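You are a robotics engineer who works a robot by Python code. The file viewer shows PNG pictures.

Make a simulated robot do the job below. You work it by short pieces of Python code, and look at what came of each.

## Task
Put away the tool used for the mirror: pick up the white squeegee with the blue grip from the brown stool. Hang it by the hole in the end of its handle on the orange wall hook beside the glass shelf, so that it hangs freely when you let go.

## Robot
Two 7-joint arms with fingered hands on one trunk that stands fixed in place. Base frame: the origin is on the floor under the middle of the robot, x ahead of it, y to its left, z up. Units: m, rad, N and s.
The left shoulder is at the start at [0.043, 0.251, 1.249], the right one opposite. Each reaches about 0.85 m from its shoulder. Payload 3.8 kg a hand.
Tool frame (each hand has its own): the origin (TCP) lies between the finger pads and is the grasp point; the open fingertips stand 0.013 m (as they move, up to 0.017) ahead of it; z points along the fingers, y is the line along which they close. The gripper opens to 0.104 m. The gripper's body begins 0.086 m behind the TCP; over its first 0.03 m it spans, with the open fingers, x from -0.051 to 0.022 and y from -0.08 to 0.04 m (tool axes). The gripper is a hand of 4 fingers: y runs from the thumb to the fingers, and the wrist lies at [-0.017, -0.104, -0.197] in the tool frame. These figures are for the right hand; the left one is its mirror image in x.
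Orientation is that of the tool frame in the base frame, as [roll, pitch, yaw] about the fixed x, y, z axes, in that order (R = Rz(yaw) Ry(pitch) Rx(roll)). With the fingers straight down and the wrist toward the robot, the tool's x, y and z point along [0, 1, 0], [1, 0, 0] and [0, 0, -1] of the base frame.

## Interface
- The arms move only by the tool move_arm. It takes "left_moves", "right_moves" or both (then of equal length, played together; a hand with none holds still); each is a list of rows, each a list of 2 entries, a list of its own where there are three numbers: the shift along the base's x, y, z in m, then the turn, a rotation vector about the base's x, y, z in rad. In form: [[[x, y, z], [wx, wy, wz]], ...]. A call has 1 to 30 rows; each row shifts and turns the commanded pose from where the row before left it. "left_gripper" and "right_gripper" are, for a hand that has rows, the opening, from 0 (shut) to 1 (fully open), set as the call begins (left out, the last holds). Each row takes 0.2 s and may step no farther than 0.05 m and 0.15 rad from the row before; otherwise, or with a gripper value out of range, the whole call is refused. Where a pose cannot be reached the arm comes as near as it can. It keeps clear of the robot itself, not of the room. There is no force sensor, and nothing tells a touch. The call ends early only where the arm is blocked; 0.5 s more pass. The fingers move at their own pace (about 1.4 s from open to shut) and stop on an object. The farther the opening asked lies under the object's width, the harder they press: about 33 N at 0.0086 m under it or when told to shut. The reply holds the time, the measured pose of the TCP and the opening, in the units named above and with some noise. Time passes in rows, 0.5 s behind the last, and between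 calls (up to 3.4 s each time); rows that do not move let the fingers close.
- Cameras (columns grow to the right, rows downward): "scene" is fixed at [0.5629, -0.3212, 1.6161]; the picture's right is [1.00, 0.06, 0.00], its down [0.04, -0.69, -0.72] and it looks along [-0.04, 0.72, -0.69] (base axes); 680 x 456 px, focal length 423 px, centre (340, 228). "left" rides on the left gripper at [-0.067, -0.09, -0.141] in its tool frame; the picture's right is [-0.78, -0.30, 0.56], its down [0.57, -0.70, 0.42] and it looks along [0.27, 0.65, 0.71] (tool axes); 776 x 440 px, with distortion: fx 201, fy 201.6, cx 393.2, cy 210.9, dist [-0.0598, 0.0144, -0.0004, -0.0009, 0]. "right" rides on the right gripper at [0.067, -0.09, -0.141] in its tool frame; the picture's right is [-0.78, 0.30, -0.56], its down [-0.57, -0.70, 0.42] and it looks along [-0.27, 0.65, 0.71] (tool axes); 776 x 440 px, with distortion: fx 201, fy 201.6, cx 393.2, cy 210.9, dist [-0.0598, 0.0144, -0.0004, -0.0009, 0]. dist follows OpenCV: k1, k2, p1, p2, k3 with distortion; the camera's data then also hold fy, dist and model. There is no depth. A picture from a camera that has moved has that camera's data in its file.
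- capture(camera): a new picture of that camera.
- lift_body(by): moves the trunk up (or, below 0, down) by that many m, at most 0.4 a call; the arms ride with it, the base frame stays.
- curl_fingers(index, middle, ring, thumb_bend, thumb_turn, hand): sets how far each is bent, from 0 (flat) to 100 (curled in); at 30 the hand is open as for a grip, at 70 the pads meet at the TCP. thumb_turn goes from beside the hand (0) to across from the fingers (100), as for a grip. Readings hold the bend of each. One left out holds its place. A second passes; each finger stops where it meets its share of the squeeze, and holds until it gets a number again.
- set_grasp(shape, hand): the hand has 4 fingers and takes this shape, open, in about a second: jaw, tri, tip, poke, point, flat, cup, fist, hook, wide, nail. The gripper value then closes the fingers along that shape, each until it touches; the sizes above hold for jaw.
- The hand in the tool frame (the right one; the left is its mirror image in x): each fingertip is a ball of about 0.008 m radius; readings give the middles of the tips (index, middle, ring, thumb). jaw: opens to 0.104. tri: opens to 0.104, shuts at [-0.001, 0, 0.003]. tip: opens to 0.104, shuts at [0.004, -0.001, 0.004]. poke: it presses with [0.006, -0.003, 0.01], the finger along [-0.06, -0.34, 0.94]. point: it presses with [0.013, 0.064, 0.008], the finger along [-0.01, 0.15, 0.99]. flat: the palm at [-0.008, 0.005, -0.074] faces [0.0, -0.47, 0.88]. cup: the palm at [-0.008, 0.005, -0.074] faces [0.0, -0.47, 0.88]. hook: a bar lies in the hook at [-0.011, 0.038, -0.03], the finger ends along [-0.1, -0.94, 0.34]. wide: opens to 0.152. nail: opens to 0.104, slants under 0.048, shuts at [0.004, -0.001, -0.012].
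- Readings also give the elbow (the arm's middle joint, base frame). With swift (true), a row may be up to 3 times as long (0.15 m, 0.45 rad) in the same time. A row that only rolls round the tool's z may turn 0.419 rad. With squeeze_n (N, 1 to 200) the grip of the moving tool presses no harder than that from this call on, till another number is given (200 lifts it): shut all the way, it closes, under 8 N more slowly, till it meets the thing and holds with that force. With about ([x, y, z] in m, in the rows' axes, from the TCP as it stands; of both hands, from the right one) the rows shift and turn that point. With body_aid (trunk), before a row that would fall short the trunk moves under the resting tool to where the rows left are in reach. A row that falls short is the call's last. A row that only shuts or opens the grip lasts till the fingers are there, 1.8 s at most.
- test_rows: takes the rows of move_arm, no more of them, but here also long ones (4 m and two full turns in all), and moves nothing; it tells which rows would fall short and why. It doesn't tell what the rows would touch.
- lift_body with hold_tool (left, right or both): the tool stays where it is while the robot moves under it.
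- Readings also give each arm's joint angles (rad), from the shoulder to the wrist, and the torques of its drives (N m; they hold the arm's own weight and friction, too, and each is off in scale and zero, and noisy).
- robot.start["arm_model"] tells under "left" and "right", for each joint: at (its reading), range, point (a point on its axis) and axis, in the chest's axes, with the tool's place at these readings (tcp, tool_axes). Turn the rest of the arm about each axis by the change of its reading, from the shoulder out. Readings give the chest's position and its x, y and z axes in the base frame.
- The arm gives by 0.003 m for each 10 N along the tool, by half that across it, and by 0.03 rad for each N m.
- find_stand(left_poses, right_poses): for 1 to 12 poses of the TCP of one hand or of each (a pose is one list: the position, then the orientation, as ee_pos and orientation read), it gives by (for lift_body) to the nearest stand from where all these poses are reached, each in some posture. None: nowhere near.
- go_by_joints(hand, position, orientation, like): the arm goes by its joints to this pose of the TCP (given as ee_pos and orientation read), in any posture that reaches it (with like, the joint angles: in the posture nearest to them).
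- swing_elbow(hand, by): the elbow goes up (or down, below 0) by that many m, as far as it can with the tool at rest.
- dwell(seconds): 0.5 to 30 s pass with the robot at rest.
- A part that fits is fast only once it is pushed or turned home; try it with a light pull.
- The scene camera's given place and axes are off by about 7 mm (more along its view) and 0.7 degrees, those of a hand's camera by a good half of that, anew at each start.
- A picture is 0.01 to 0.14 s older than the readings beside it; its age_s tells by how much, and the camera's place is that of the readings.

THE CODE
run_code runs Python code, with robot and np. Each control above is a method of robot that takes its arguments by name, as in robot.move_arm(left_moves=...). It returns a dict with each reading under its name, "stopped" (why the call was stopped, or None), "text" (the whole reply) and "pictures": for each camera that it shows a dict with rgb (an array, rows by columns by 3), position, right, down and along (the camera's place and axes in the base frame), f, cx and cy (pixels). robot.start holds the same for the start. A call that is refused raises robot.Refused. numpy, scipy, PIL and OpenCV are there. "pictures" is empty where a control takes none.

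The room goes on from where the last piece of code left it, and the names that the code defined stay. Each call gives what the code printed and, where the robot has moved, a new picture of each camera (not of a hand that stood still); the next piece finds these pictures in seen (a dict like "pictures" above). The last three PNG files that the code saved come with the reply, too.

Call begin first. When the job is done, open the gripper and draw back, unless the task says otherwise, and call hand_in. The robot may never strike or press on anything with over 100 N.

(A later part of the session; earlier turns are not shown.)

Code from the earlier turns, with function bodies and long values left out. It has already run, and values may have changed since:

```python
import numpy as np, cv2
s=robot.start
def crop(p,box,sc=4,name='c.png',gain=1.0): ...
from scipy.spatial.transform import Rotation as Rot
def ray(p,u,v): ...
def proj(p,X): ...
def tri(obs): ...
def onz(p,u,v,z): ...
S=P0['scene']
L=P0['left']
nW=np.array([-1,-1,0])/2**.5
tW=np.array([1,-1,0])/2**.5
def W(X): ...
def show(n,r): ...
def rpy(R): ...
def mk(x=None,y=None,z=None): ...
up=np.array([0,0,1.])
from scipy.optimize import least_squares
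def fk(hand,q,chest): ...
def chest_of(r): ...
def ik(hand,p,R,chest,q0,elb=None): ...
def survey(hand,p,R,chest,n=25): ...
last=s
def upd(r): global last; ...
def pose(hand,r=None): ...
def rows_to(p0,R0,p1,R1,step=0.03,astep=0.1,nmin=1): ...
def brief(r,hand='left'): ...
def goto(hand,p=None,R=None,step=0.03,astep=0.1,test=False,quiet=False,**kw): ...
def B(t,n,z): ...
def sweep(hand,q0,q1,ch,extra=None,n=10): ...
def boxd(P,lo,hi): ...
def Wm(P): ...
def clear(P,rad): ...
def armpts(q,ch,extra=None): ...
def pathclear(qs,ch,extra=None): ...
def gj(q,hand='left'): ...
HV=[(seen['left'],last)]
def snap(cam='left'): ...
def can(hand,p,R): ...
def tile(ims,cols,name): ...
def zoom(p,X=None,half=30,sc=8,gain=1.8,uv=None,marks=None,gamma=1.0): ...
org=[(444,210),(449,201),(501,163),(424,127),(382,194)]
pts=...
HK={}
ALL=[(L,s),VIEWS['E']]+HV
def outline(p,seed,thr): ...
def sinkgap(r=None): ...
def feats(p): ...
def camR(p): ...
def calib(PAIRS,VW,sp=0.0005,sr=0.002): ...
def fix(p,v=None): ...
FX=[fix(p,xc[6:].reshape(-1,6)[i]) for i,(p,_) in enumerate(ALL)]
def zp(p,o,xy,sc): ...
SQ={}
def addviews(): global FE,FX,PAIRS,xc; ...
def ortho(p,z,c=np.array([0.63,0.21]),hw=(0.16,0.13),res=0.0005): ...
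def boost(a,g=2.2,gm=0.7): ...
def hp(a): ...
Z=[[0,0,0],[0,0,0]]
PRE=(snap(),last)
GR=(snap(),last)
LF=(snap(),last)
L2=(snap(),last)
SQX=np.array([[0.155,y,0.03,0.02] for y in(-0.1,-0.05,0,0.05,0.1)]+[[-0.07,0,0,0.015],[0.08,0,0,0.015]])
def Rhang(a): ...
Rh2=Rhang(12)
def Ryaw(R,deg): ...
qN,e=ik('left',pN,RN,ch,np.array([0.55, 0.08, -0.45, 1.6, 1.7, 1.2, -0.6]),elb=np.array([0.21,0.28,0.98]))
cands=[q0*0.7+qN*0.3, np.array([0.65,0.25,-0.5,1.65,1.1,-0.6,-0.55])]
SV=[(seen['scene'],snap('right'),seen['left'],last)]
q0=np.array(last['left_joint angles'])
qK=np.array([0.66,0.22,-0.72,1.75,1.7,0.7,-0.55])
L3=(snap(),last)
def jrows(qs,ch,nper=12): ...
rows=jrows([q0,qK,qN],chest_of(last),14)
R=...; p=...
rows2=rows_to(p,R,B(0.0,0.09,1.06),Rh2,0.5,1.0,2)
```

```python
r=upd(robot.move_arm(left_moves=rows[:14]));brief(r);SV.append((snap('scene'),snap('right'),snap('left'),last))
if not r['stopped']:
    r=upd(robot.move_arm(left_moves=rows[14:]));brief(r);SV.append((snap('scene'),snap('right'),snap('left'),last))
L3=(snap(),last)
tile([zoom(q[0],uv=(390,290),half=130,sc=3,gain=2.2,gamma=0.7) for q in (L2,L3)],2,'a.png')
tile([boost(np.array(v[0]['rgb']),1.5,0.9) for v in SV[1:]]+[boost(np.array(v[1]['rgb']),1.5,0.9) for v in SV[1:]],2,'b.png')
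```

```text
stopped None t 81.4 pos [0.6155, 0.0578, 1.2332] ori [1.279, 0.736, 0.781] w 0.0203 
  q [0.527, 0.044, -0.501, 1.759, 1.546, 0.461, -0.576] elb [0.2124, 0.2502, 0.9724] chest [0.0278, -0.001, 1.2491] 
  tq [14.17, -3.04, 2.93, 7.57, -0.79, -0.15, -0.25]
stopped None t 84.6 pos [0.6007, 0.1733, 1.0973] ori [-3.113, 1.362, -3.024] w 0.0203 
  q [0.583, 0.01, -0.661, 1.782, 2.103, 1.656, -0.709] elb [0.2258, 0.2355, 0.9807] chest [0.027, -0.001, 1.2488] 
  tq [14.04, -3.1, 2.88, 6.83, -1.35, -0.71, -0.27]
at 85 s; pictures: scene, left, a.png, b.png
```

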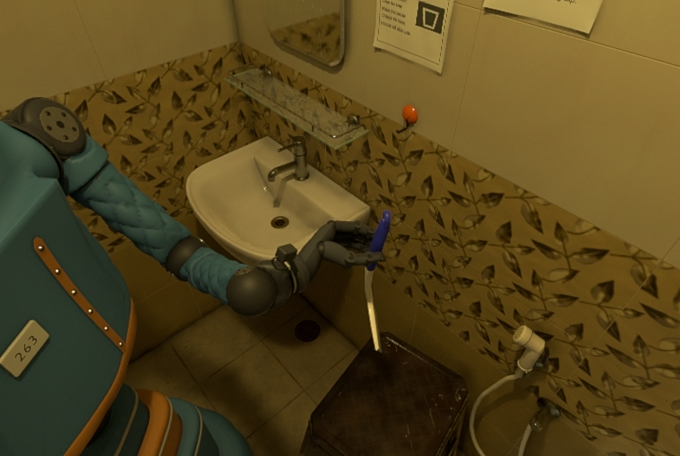

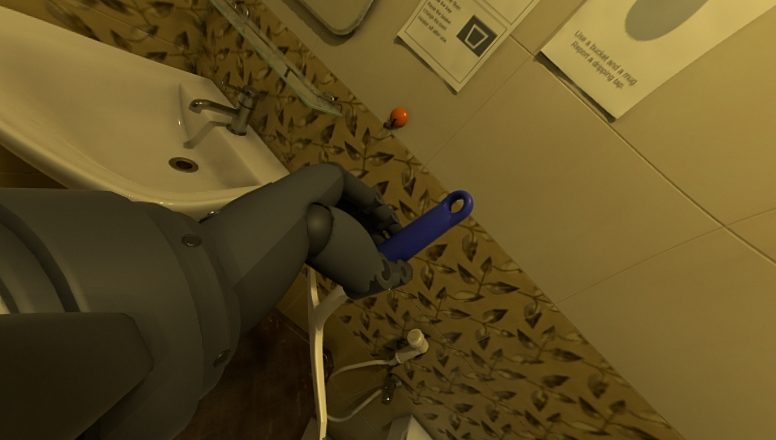

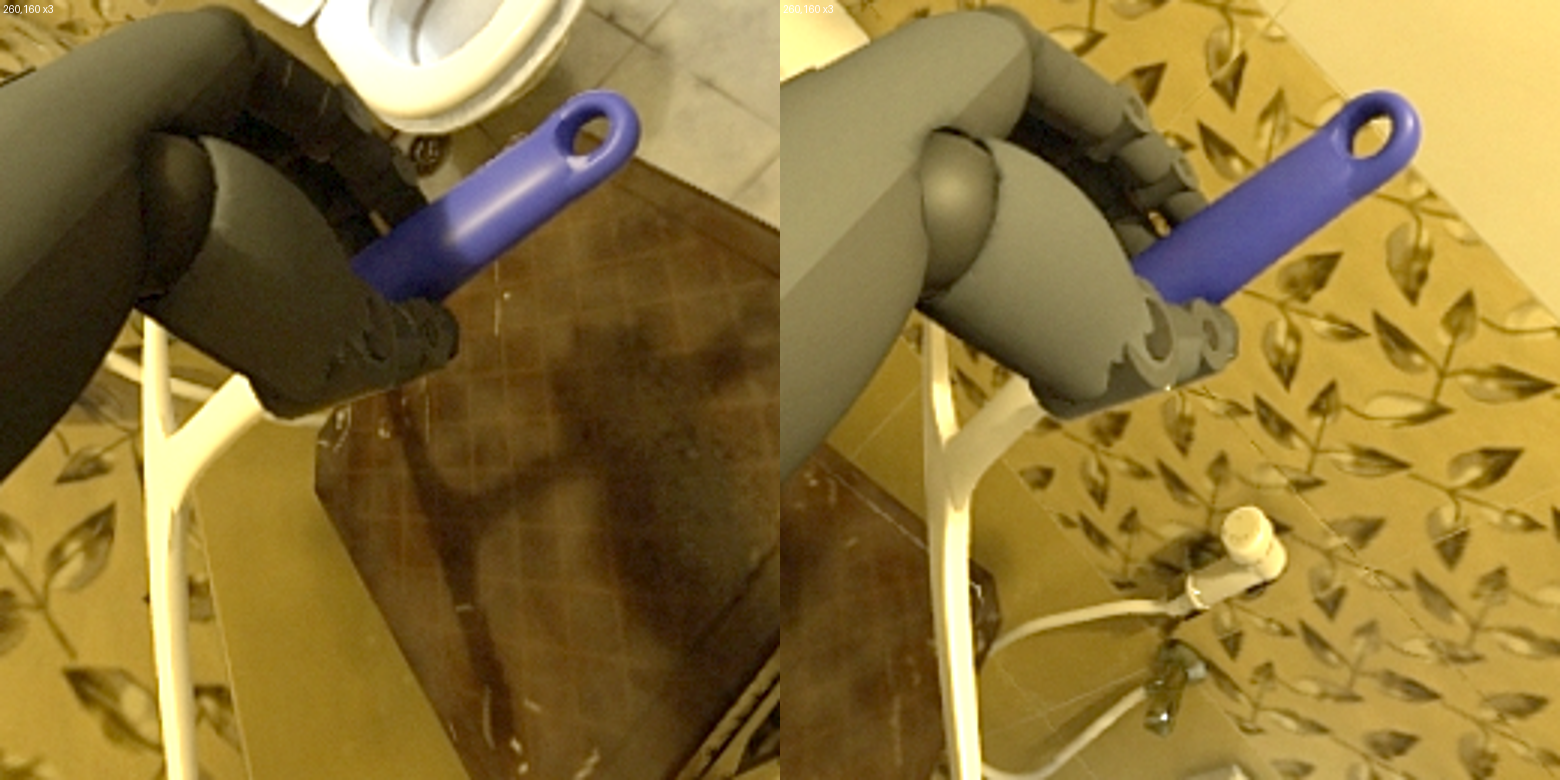

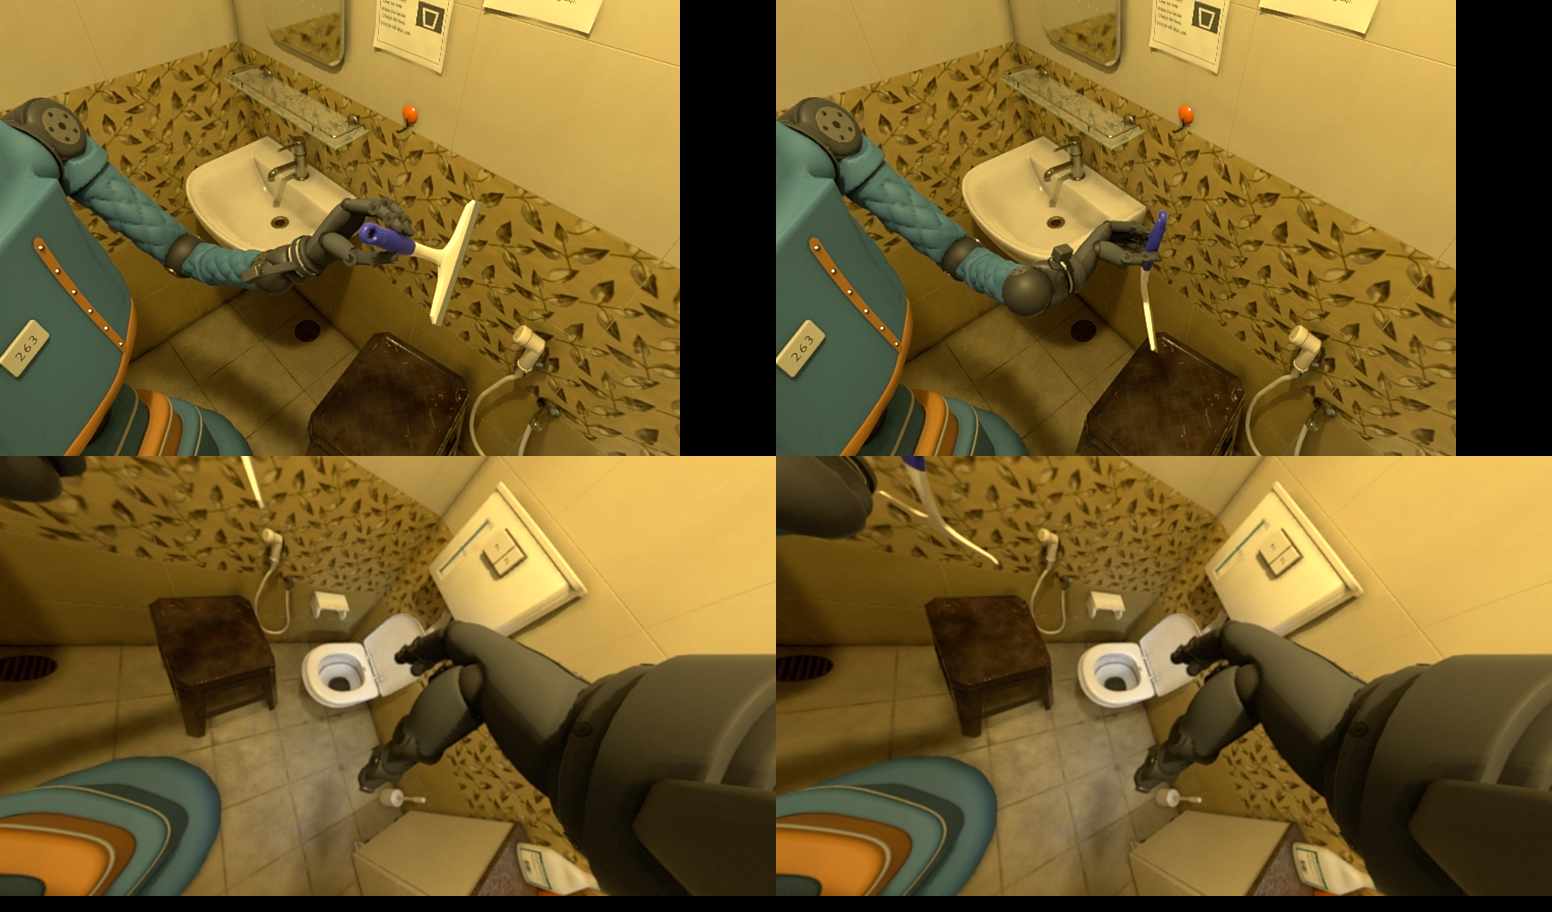

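```python
addviews()
for k,v in pts.items():
    res=tri([(FX[2+i],org[i][0]+v[i][0]/8-.5,org[i][1]+v[i][1]/8-.5) for i in range(5)]);show(k,res);HK[k]=res[0]
def toolcam(p,r):
    P_,R_=pose('left',r);q=dict(p)
    q.update(position=R_.T@(np.array(p['position'])-P_),right=R_.T@np.array(p['right']),down=R_.T@np.array(p['down']),along=R_.T@np.array(p['along']));return q
P_,R_=pose('left',PRE[1]);hT0=R_.T@(np.array([0.5593,0.1635,0.4995])-P_);print('hole in tool before closing',hT0)
ims=[zoom(q[0],uv=(457,206),half=24,sc=14,gain=2.2,gamma=0.7) for q in (PRE,GR,L3)]
tile(ims,3,'a.png')
print(proj(toolcam(fix(PRE[0]),PRE[1]),hT0))
ims=[]
for v in SV:
    P_,R_=pose('left',v[3]);ims.append(zoom(v[0],P_+R_@hT0,half=30,sc=10,gain=2,gamma=0.8,marks=[P_+R_@hT0]+[P_+R_@np.array(t) for t in v[3]['left_fingertips']]))
tile(ims,3,'b.png')
```

```text
mount [ 0.0044 -0.0032 -0.0046 -0.0012  0.0017 -0.0019] sd [0.0008 0.001  0.0009 0.0004 0.0012 0.001 ] cost 4670.151856523503 cost0 7971.323108674162
tip [0.6473 0.5003 1.1272] wallframe [0.0036 0.0243 1.1272] [0.0004, 0.0001, 0.0004, 0.0003, 0.0005]
bend [0.6519 0.504  1.1207] wallframe [0.0041 0.0184 1.1207] [0.0008, 0.0005, 0.0007, 0.0005, 0.0002]
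elbow [0.6703 0.5211 1.1223] wallframe [ 0.0051 -0.0066  1.1223] [0.0004, 0.0002, 0.0003, 0.0008, 0.0002]
root [0.6666 0.517  1.1458] wallframe [ 0.0054 -0.0012  1.1458] [0.0003, 0.0007, 0.0006, 0.0005, 0.0008]
hole in tool before closing [-0.0642 -0.001   0.0008]
[[456.9425 206.3345]]
at 85 s; pictures: b.png
```

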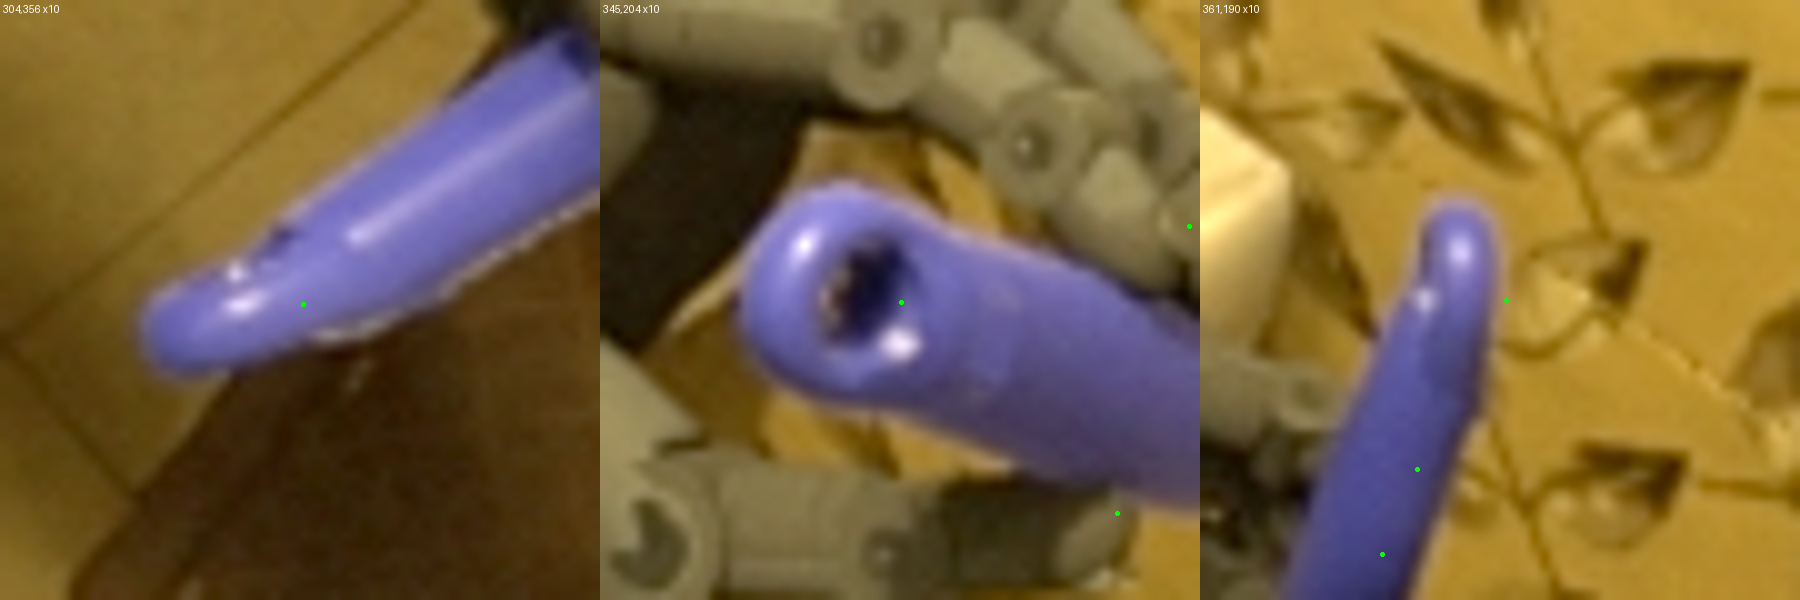

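```python
tile([zoom(q[0],uv=(457,206),half=24,sc=12,gain=2.2,gamma=0.7) for q in (PRE,GR,L3)],3,'ring1.png')
# landmarks: wall/stool points by matching rectified views
def rect(p,o,e1,e2,w,h,res):
    a=np.arange(w)*res;b=np.arange(h)*res;A,Bm=np.meshgrid(a,b)
    X=o+A.reshape(-1,1)*e1+Bm.reshape(-1,1)*e2
    uv=proj(p,X).astype(np.float32).reshape(A.shape+(2,))
    return cv2.remap(np.array(p['rgb']),uv[...,0],uv[...,1],cv2.INTER_CUBIC)
def hp2(a,s1=1,s2=10): g=np.log(a.astype(np.float32).sum(2)+10);return cv2.GaussianBlur(g,(0,0),s1)-cv2.GaussianBlur(g,(0,0),s2)
# wall depth from left views
for t0,z0 in [(0.04,1.10),(0.12,1.10),(0.0,1.34)]:
    out=[]
    for n in np.arange(-0.03,0.0,0.001):
        o=[hp2(rect(FX[i],B(t0,n,z0),tW,-up,80,60,0.001)) for i in (2,3,4,5,6)]
        out.append((np.mean([np.corrcoef(o[i].ravel(),o[j].ravel())[0,1] for i in range(5) for j in range(i)]),n))
    print(t0,z0,np.round(sorted(out)[::-1][:2],3).tolist())
tile([boost(rect(p,B(-0.1,-0.016,1.42),tW,-up,500,600,0.001),1.5,0.9) for p in (S,FX[2],fix(L3[0]))],3,'wall1.png')
```

```text
0.04 1.1 [[0.968, -0.015], [0.966, -0.016]]
0.12 1.1 [[0.404, -0.016], [0.403, -0.015]]
0.0 1.34 [[0.389, -0.012], [0.388, -0.013]]
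at 85 s; pictures: ring1.png, wall1.png
```

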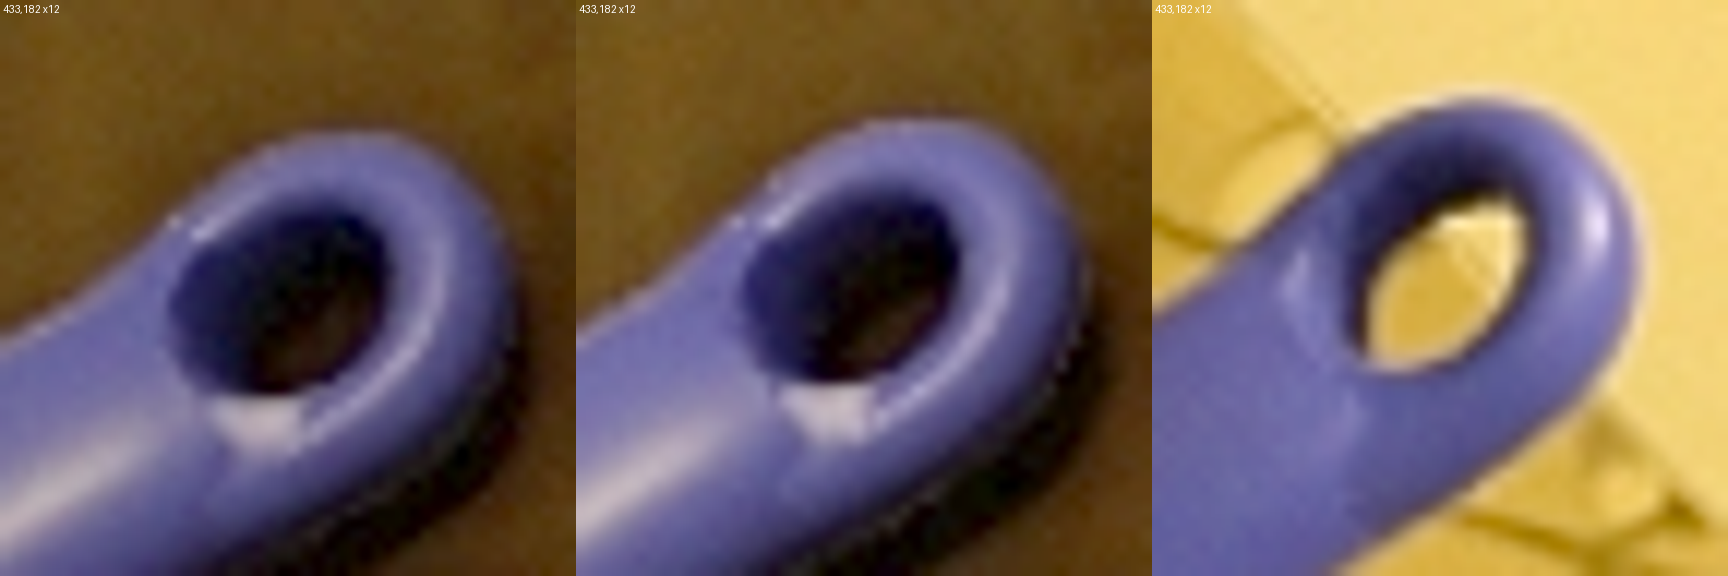

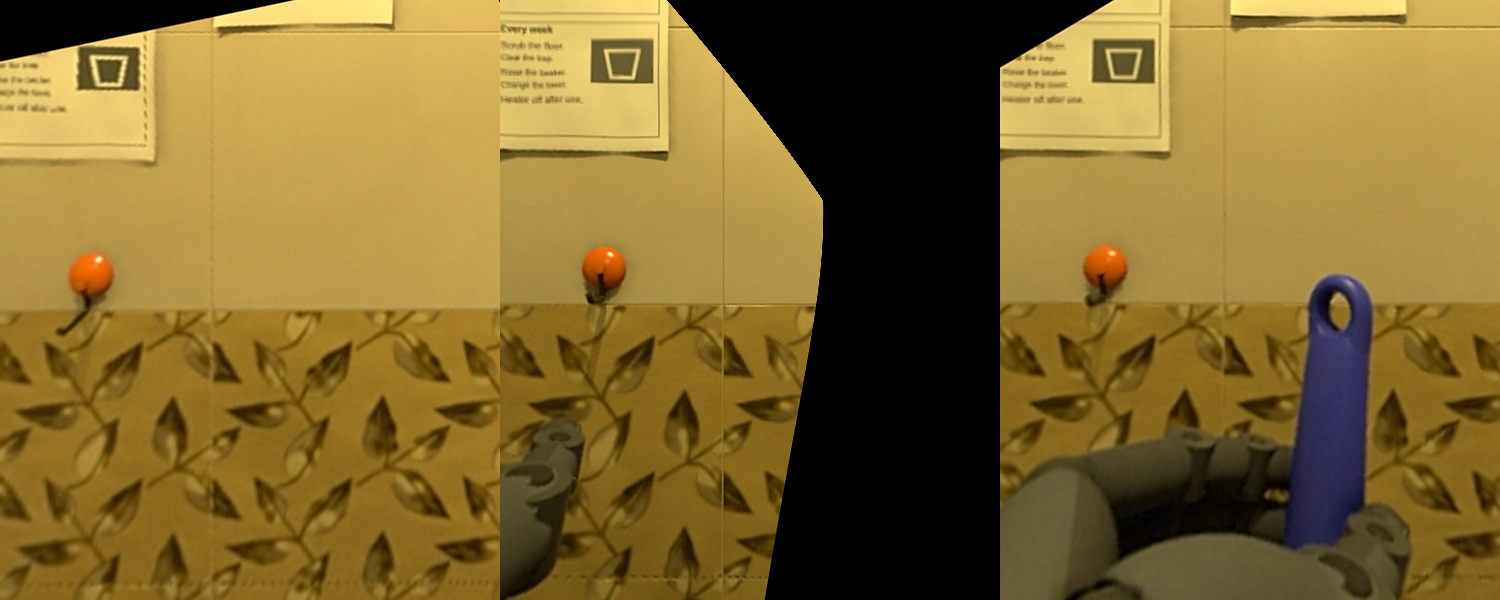

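```python
o_=B(-0.1,-0.015,1.42)
A_=hp2(rect(S,o_,tW,-up,600,700,0.001),1.5,12)
C3=[];C2=[]
for p,regs in [(FX[2],[(110,60),(20,70),(150,340),(180,420),(130,380),(160,500)]),(fix(L3[0]),[(110,60),(60,350),(200,350),(260,380),(430,370),(460,450),(520,400),(500,540),(300,30)])]:
    Bq=hp2(rect(p,o_,tW,-up,600,700,0.001),2,12)
    for (x,y) in regs:
        h=20 if min(x,y)<45 else 28
        if min(x,y)<45: continue
        T=Bq[y-h:y+h,x-h:x+h];x0=max(x-h-22,0);y0=max(y-h-22,0)
        m=cv2.matchTemplate(A_[y0:y+h+22,x0:x+h+22],T,cv2.TM_CCOEFF_NORMED);_,mx,_,l=cv2.minMaxLoc(m)
        xs,ys=x0+l[0]+h,y0+l[1]+h
        print((x,y),round(mx,2),xs-x,ys-y)
        if mx>0.75:
            C3.append(o_+tW*x*.001-up*y*.001);C2.append(proj(S,o_+tW*xs*.001-up*ys*.001)[0])
C3+= [HK['tip'],HK['bend'],HK['elbow'],np.array([0.5593,0.1635,0.5004]),np.array([0.7907,0.2021,0.5071]),(SQ['ju']+SQ['jl'])/2]
C2+= [np.array([383+(1314-1120)/14-.5,106+(905-560)/14-.5]),np.array([383+(1335-1120)/14-.5,106+(930-560)/14-.5]),np.array([383+(1462-1120)/14-.5,106+(862-560)/14-.5]),np.array([320+160/6-.5,320+498/6-.5]),np.array([320+695/6-.5,320+438/6-.5]),np.array([320+375/6-.5,320+360/6-.5])]
C3=np.array(C3);C2=np.array(C2)
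def fixS(p,x):
    q=dict(p);R=camR(S)@Rot.from_rotvec(x[:3]).as_matrix();q.update(position=np.array(S['position'])+x[3:6],right=R[:,0],down=R[:,1],along=R[:,2]);return q
rs=least_squares(lambda x:np.concatenate([(proj(fixS(S,x),C3)-C2).ravel()/0.5,x[:3]/0.01,x[3:]/0.007]),np.zeros(6),x_scale=0.001,loss='soft_l1')
xs_=rs.x;print(xs_);print((proj(fixS(S,xs_),C3)-C2).round(1).tolist())
cL=toolcam(fix(L3[0]),L3[1])
obsL=zp(cL,(433,182),(1446-1152,286),12)
sv=[toolcam(fixS(v[0],xs_),v[3]) for v in SV]
obsS=[zp(sv[0],(304,356),(255,298),10),zp(sv[1],(345,204),(855-600,295),10),zp(sv[2],(361,190),(1450-1200,288),10)]
print(tri([obsL]+obsS),tri(obsS))
o,d=ray(*obsL)
for y in (-0.004,-0.003,-0.002,-0.001,0,0.001): print(o+d*(y-o[1])/d[1])
```

```text
(110, 60) 0.6 -12 8
(150, 340) 0.99 -12 6
(180, 420) 0.99 -11 6
(130, 380) 0.99 -12 6
(160, 500) 0.99 -12 7
(110, 60) 0.56 -14 9
(60, 350) 0.9 -13 9
(200, 350) 0.97 -11 6
(260, 380) 0.99 -11 6
(430, 370) 0.99 -10 5
(460, 450) 0.99 -9 5
(520, 400) 0.99 -9 5
(500, 540) 0.99 -9 5
[ 0.0008  0.0013  0.0034  0.0074 -0.0029  0.0021]
[[0.1, 0.0], [-0.1, 0.0], [0.0, 0.1], [0.2, 0.1], [0.2, -0.9], [-0.1, -0.1], [0.1, -0.1], [0.2, 0.1], [-0.1, -0.0], [0.1, -0.1], [0.0, 0.1], [-0.0, -0.0], [0.2, -0.0], [-0.9, 0.4], [0.6, 0.3], [-2.2, -0.3], [-0.1, 0.1]]
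(array([-0.0649,  0.001 ,  0.0017]), [0.0022, 0.0006, 0.0022, 0.0014]) (array([-0.0638,  0.0007,  0.0018]), [0.0004, 0.0016, 0.0014])
[-0.067 -0.004 -0.007]
[-0.067  -0.003  -0.0054]
[-0.067  -0.002  -0.0039]
[-0.067  -0.001  -0.0024]
[-0.067   0.     -0.0009]
[-0.067   0.001   0.0006]
at 85 s; pictures: none, as the robot has not moved
```

```python
hT=np.array([-0.0665,0.0,-0.001])
def hole_now(r=None):
    P_,R_=pose('left',r);return P_+R_@hT
def tcp_for(t,n,z,a): R=Rhang(a);return B(t,n,z)-R@hT,R
p,R=tcp_for(0.02,0.15,1.1275,18)
if can('left',p,R):
    r=goto('left',p,R,step=0.02,astep=0.06);print(W(hole_now()))
    V1=(snap(),last)
    p,R=tcp_for(0.004,0.065,1.1275,18)
    if can('left',p,R):
        r=goto('left',p,R,step=0.012);print(W(hole_now()))
cnt=0
def look(half=36):
    global cnt;cnt+=1
    pl=fix(snap());ps=fixS(snap('scene'),xs_);h=hole_now();m=[h,HK['tip'],HK['bend'],HK['elbow']]
    mid=(h+HK['bend'])/2
    tile([zoom(pl,mid,half,int(864/(2*half)),gain=2,gamma=0.8,marks=m),zoom(ps,mid,24,18,gain=2,gamma=0.8,marks=m)],2,f'look{cnt}.png')
    print('hole W',W(h),'hole px',proj(pl,h),'tip px',proj(pl,HK['tip']))
    return pl,ps
pl,ps=look(48)
```

```text
stopped None t 88.0 pos [0.5572, 0.3862, 1.0634] ori [-3.13, 1.256, -2.346] w 0.0197 
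  q [0.614, 0.115, -0.353, 1.604, 1.977, 1.943, -0.642] elb [0.2351, 0.2783, 0.9907] chest [0.0263, -0.0005, 1.2493] 
  tq [15.17, 0.77, 2.22, 6.16, -1.34, -0.73, -0.19]
[0.0203 0.1491 1.1269]
stopped None t 90.1 pos [0.6052, 0.4567, 1.0647] ori [3.134, 1.256, -2.362] w 0.0202 
  q [0.728, 0.187, -0.258, 1.382, 2.087, 1.778, -0.574] elb [0.2651, 0.3024, 1.0181] chest [0.0265, -0.0002, 1.2497] 
  tq [16.32, 2.08, 1.91, 7.08, -1.58, -0.51, -0.23]
[0.0047 0.0653 1.1282]
hole W [0.0047 0.0653 1.1282] hole px [[460.0348 205.4467]] tip px [[483.3722 216.3342]]
at 90 s; pictures: scene, left, look1.png
```

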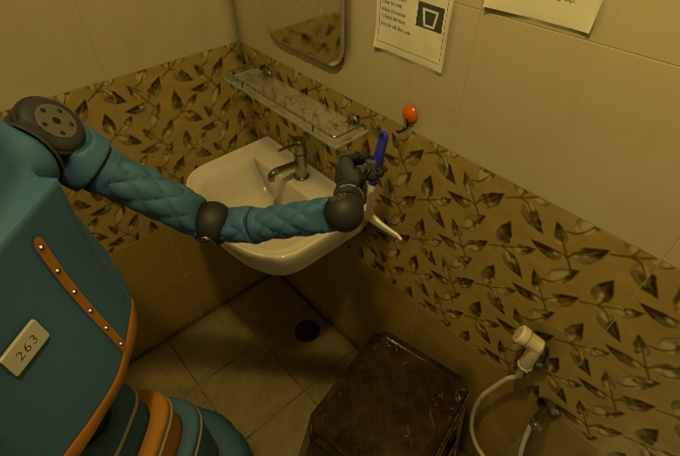

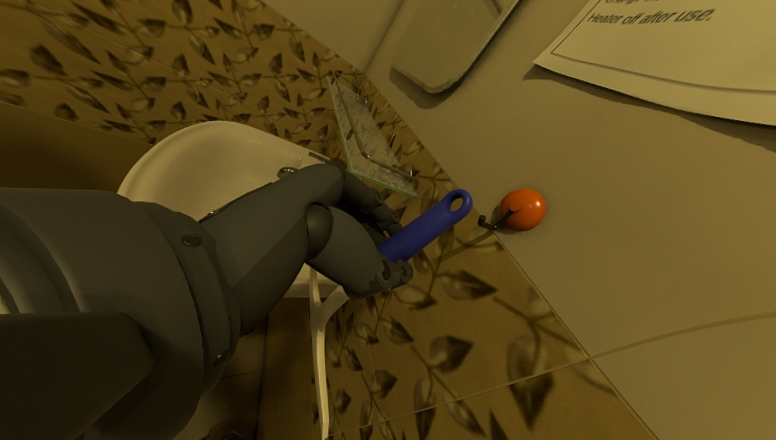

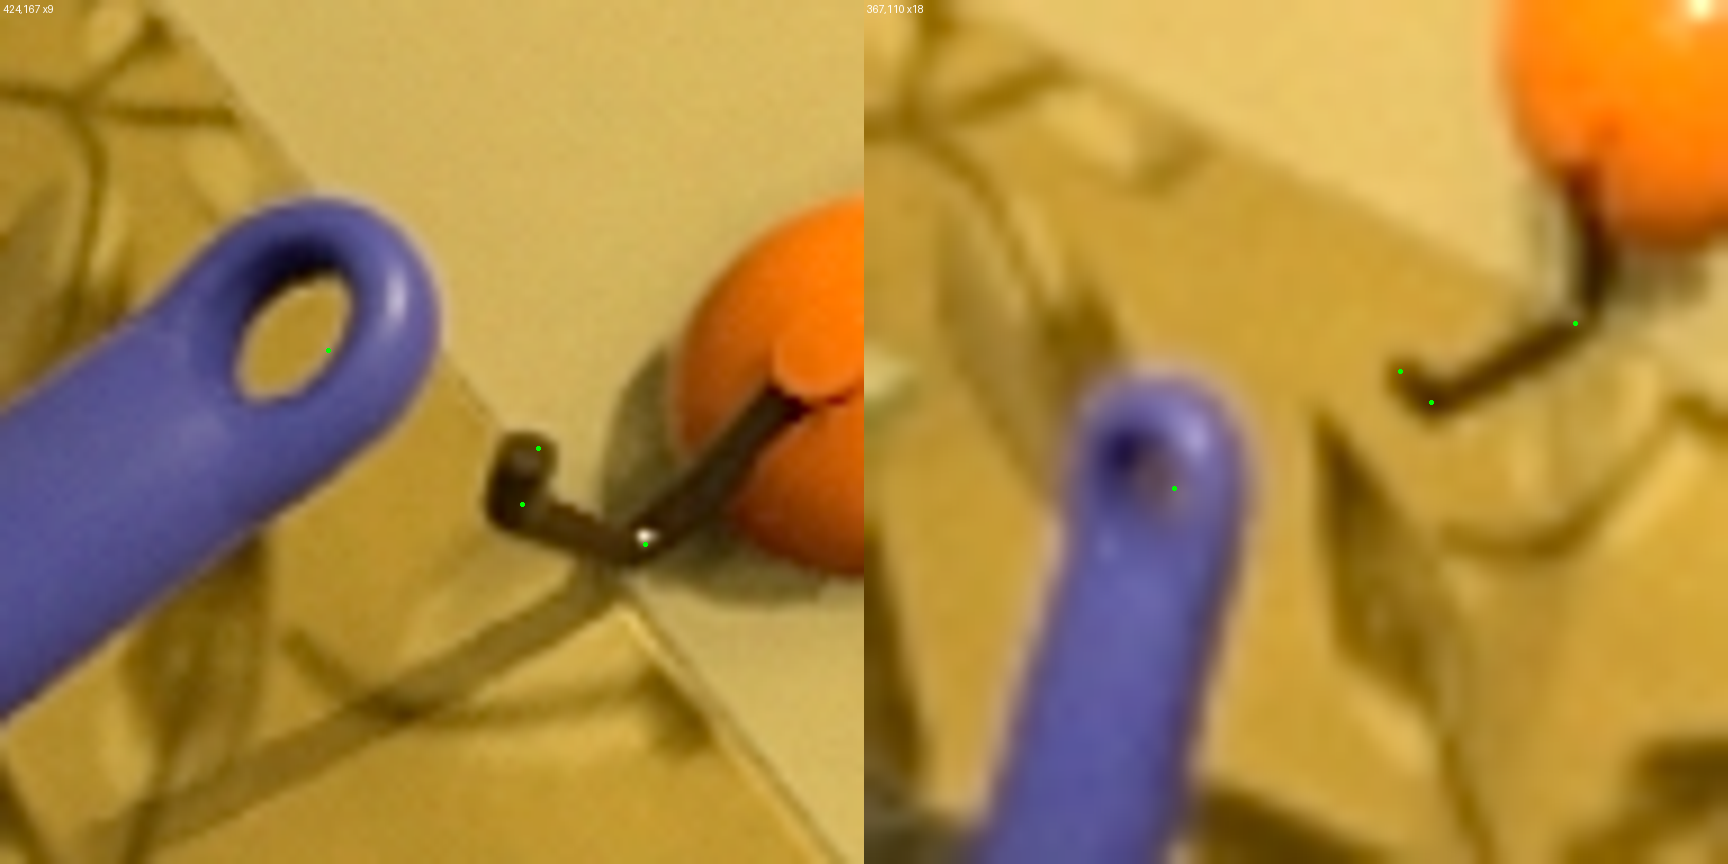

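```python
r=robot.capture(camera='left');print([k for k in r]);print(r['text'][:600])
for nm,(p,rr) in dict(PRE=PRE,GR=GR,LF=LF,L2=L2,L3=L3,V1=V1,now=(r['pictures']['left'],last),s=(L,s),h0=HV[0],h1=HV[1],h2=HV[2]).items():
    c=toolcam(p,rr);print(nm,c['position'],c['along'],c['right'],proj(toolcam(fix(p),rr),hT))
r=upd(robot.dwell(seconds=0.5));brief(r);print(W(hole_now()))
```

```text
['stopped', 'text', 'taken', 'pictures']
taken
PRE [-0.0662 -0.0924 -0.14  ] [0.2648 0.6496 0.7126] [-0.7768 -0.2942  0.557 ] [[457.9834 202.8694]]
GR [-0.0662 -0.0924 -0.1401] [0.2643 0.6489 0.7134] [-0.7758 -0.2966  0.557 ] [[457.8332 202.7325]]
LF [-0.0679 -0.0909 -0.1417] [0.2632 0.6483 0.7145] [-0.7768 -0.2967  0.5555] [[457.2498 206.079 ]]
L2 [-0.0674 -0.0906 -0.1418] [0.2654 0.6487 0.7132] [-0.775  -0.2964  0.5581] [[458.5205 205.8111]]
L3 [-0.0686 -0.0911 -0.1402] [0.2648 0.6504 0.712 ] [-0.7738 -0.2973  0.5593] [[456.4419 205.6492]]
V1 [-0.0684 -0.0892 -0.1416] [0.2636 0.6483 0.7142] [-0.7769 -0.2963  0.5556] [[457.8006 207.8327]]
now [-0.0665 -0.0904 -0.1417] [0.2666 0.6498 0.7118] [-0.7743 -0.2954  0.5597] [[460.0348 205.4467]]
s [-0.0667 -0.0912 -0.1411] [0.2654 0.6489 0.7131] [-0.776  -0.2952  0.5574] [[458.7238 204.5394]]
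h0 [-0.0672 -0.0901 -0.1394] [0.2654 0.6487 0.7132] [-0.7768 -0.2942  0.5568] [[458.1799 204.941 ]]
h1 [-0.0664 -0.0892 -0.1407] [0.265  0.6485 0.7137] [-0.7753 -0.2967  0.5575] [[459.9643 205.645 ]]
h2 [-0.0683 -0.0889 -0.1398] [0.2684 0.648  0.7127] [-0.7762 -0.2926  0.5585] [[458.4139 206.5935]]
stopped None t 90.6 pos [0.6053, 0.4569, 1.0644] ori [3.129, 1.254, -2.367] w 0.0202 
  q [0.728, 0.187, -0.258, 1.382, 2.087, 1.777, -0.574] elb [0.2622, 0.3022, 1.0154] chest [0.0264, -0.0002, 1.2497] 
  tq [16.94, 2.56, 2.13, 6.79, -1.5, -0.63, -0.16]
[0.0048 0.0649 1.1279]
at 91 s; pictures: scene
```

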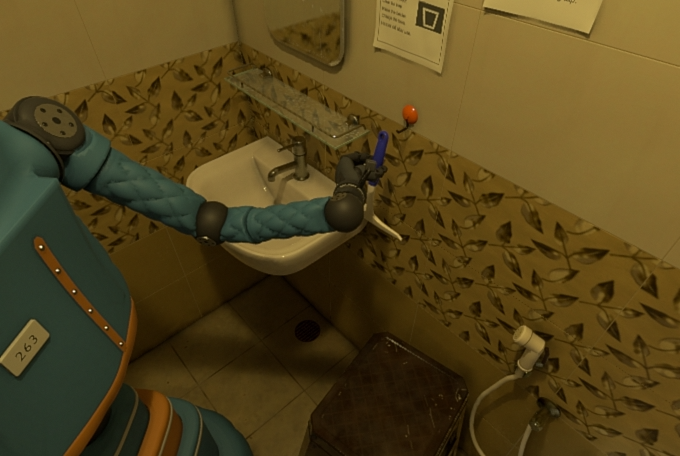

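```python
tc=[toolcam(p,rr) for p,rr in ALL+[GR,LF,L2,L3,V1]]
CT=dict(tc[0]);
for k in('position','right','down','along'): CT[k]=np.mean([c[k] for c in tc],0)
print(CT['position'],CT['along'],CT['right']);CTf=fix(CT)
def avgcap(cam,n=6):
    ps=[snap(cam) for _ in range(n)];q=dict(ps[-1])
    for k in('position','right','down','along'): q[k]=np.mean([p[k] for p in ps],0)
    q['rgb']=np.mean([np.array(p['rgb']).astype(float) for p in ps],0);q['sd']=np.std([p['position'] for p in ps],0);return q
al=avgcap('left');as_=avgcap('scene');print(al['sd'])
pl=fix(al);ps=fixS(as_,xs_)
o,d=ray(CTf,456.1,204.3)
for y in (-0.002,-0.001,0,0.001,0.002,0.003):
    X=o+d*(y-o[1])/d[1];dd=np.linalg.norm(X-o);o2,d2=ray(pl,456.1,204.3);Xw=o2+d2*dd
    print(X,round(dd,4),W(Xw),proj(ps,Xw))
print('hook px',proj(pl,np.array([HK[k] for k in('tip','bend','elbow','root')])),proj(ps,np.array([HK[k] for k in('tip','bend','elbow','root')])))
tile([zoom(pl,uv=(474,212),half=36,sc=12,gain=2,gamma=0.8),zoom(ps,uv=(393,132),half=18,sc=24,gain=2,gamma=0.8)],2,'avg1.png')
```

```text
[-0.0672 -0.0903 -0.141 ] [0.2651 0.6487 0.7134] [-0.7756 -0.2961  0.5574]
[0. 0. 0.]
[-0.0656 -0.002  -0.0074] 0.1623 [0.0066 0.0727 1.1283] [[381.9832 138.2244]]
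[-0.0656 -0.001  -0.0059] 0.1641 [0.0056 0.0712 1.1278] [[382.0918 137.9845]]
[-0.0656  0.     -0.0045] 0.1659 [0.0045 0.0698 1.1273] [[382.2001 137.7454]]
[-0.0656  0.001  -0.003 ] 0.1677 [0.0035 0.0684 1.1269] [[382.308  137.5072]]
[-0.0655  0.002  -0.0015] 0.1695 [0.0025 0.067  1.1264] [[382.4155 137.2697]]
[-0.0655  0.003   0.    ] 0.1713 [0.0015 0.0656 1.1259] [[382.5227 137.0331]]
hook px [[483.6093 216.0055]
 [481.8105 222.2211]
 [495.493  226.6826]
 [512.1056 210.143 ]] [[396.3162 130.1402]
 [398.0333 131.8847]
 [406.0312 127.4702]
 [405.5963 118.9025]]
at 91 s; pictures: avg1.png
```

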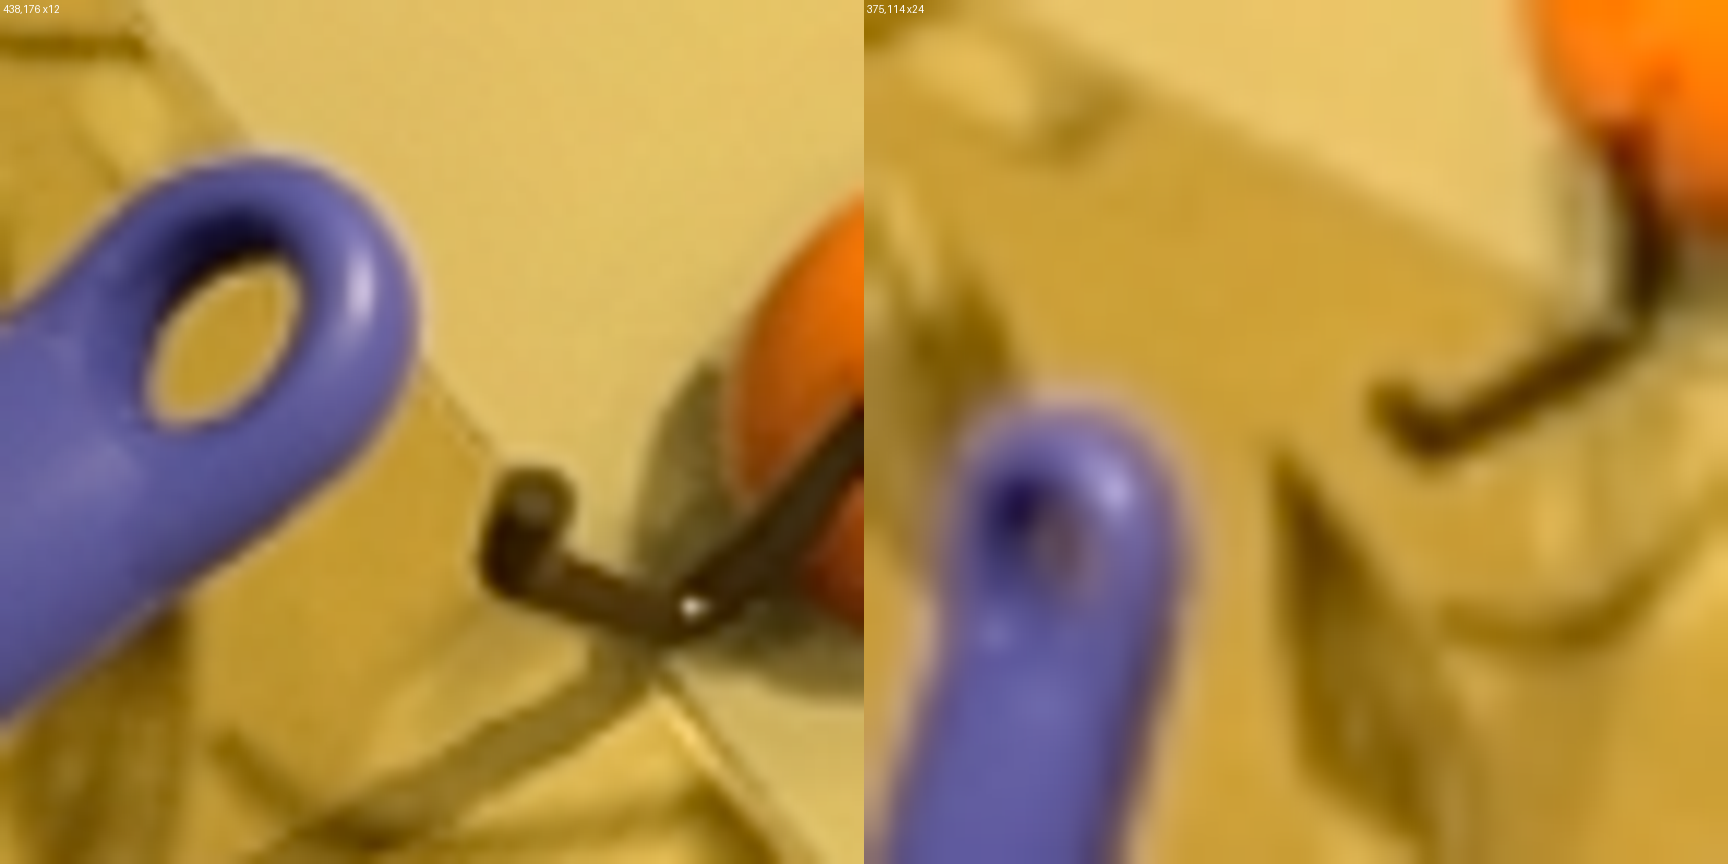

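```python
DEPTH=0.169
ref=hp2(rect(FX[3],B(-0.03,-0.015,1.20),tW,-up,200,200,0.001),1,8)
def wall_off(p):
    a=hp2(rect(p,B(-0.03,-0.015,1.20),tW,-up,200,200,0.001),1,8)
    # patch right of and under the hook
    T=ref[90:140,70:130];m=cv2.matchTemplate(a[80:150,60:140],T,cv2.TM_CCOEFF_NORMED);_,mx,_,l=cv2.minMaxLoc(m)
    def sub(v): return 0.5*(v[0]-v[2])/(v[0]-2*v[1]+v[2])
    x=l[0]+sub(m[l[1],l[0]-1:l[0]+2])-10;y=l[1]+sub(m[l[1]-1:l[1]+2,l[0]])-10
    return x*0.001,-y*0.001,mx
def loc(p):
    dt,dz,mx=wall_off(p);q=dict(p);q['position']=np.array(p['position'])-dt*tW-dz*up;return q,(round(dt,4),round(dz,4),round(mx,2))
def holepx(p):
    a=np.array(p['rgb']).astype(float)[185:225,436:480];return a
def look(hp_=(456.1,204.1),half=30):
    global cnt;cnt+=1
    pl,info=loc(fix(snap()));ps=fixS(snap('scene'),xs_)
    o,d=ray(pl,*hp_);h=o+d*DEPTH;m=[h,HK['tip'],HK['bend'],HK['elbow']]
    tile([zoom(pl,uv=(464,209),half=half,sc=int(864/(2*half)),gain=2,gamma=0.8,marks=m),zoom(ps,uv=(398,129),half=18,sc=24,gain=2,gamma=0.8,marks=m)],2,f'look{cnt}.png')
    print('wall off',info,'hole W',W(h),'kin',W(hole_now()))
    return W(h)
hT=np.array([-0.0655,0.0017,-0.002])
hw=look()
def step(d,n=2,**kw):
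    v=(d[0]*tW+d[1]*nW+d[2]*up)/n
    r=upd(robot.move_arm(left_moves=[[v.tolist(),[0,0,0]]]*n+[Z],**kw));print(r['stopped'],r['left_gripper_width'],r['left_joint torques']);return r
r=step(np.array([0.0036,0.038,1.128])-hw,5)
hw=look()
```

```text
wall off (np.float32(-0.0003), np.float32(-0.0016), 0.99) hole W [0.003  0.0675 1.1282] kin [0.0031 0.0662 1.1273]
None 0.0202 [17.5, 2.17, 1.97, 7.28, -1.53, -0.57, -0.21]
wall off (np.float32(-1e-04), np.float32(-0.0007), 1.0) hole W [0.0033 0.0366 1.1265] kin [0.0036 0.0373 1.1267]
at 92 s; pictures: scene, left, look2.png, look3.png
```

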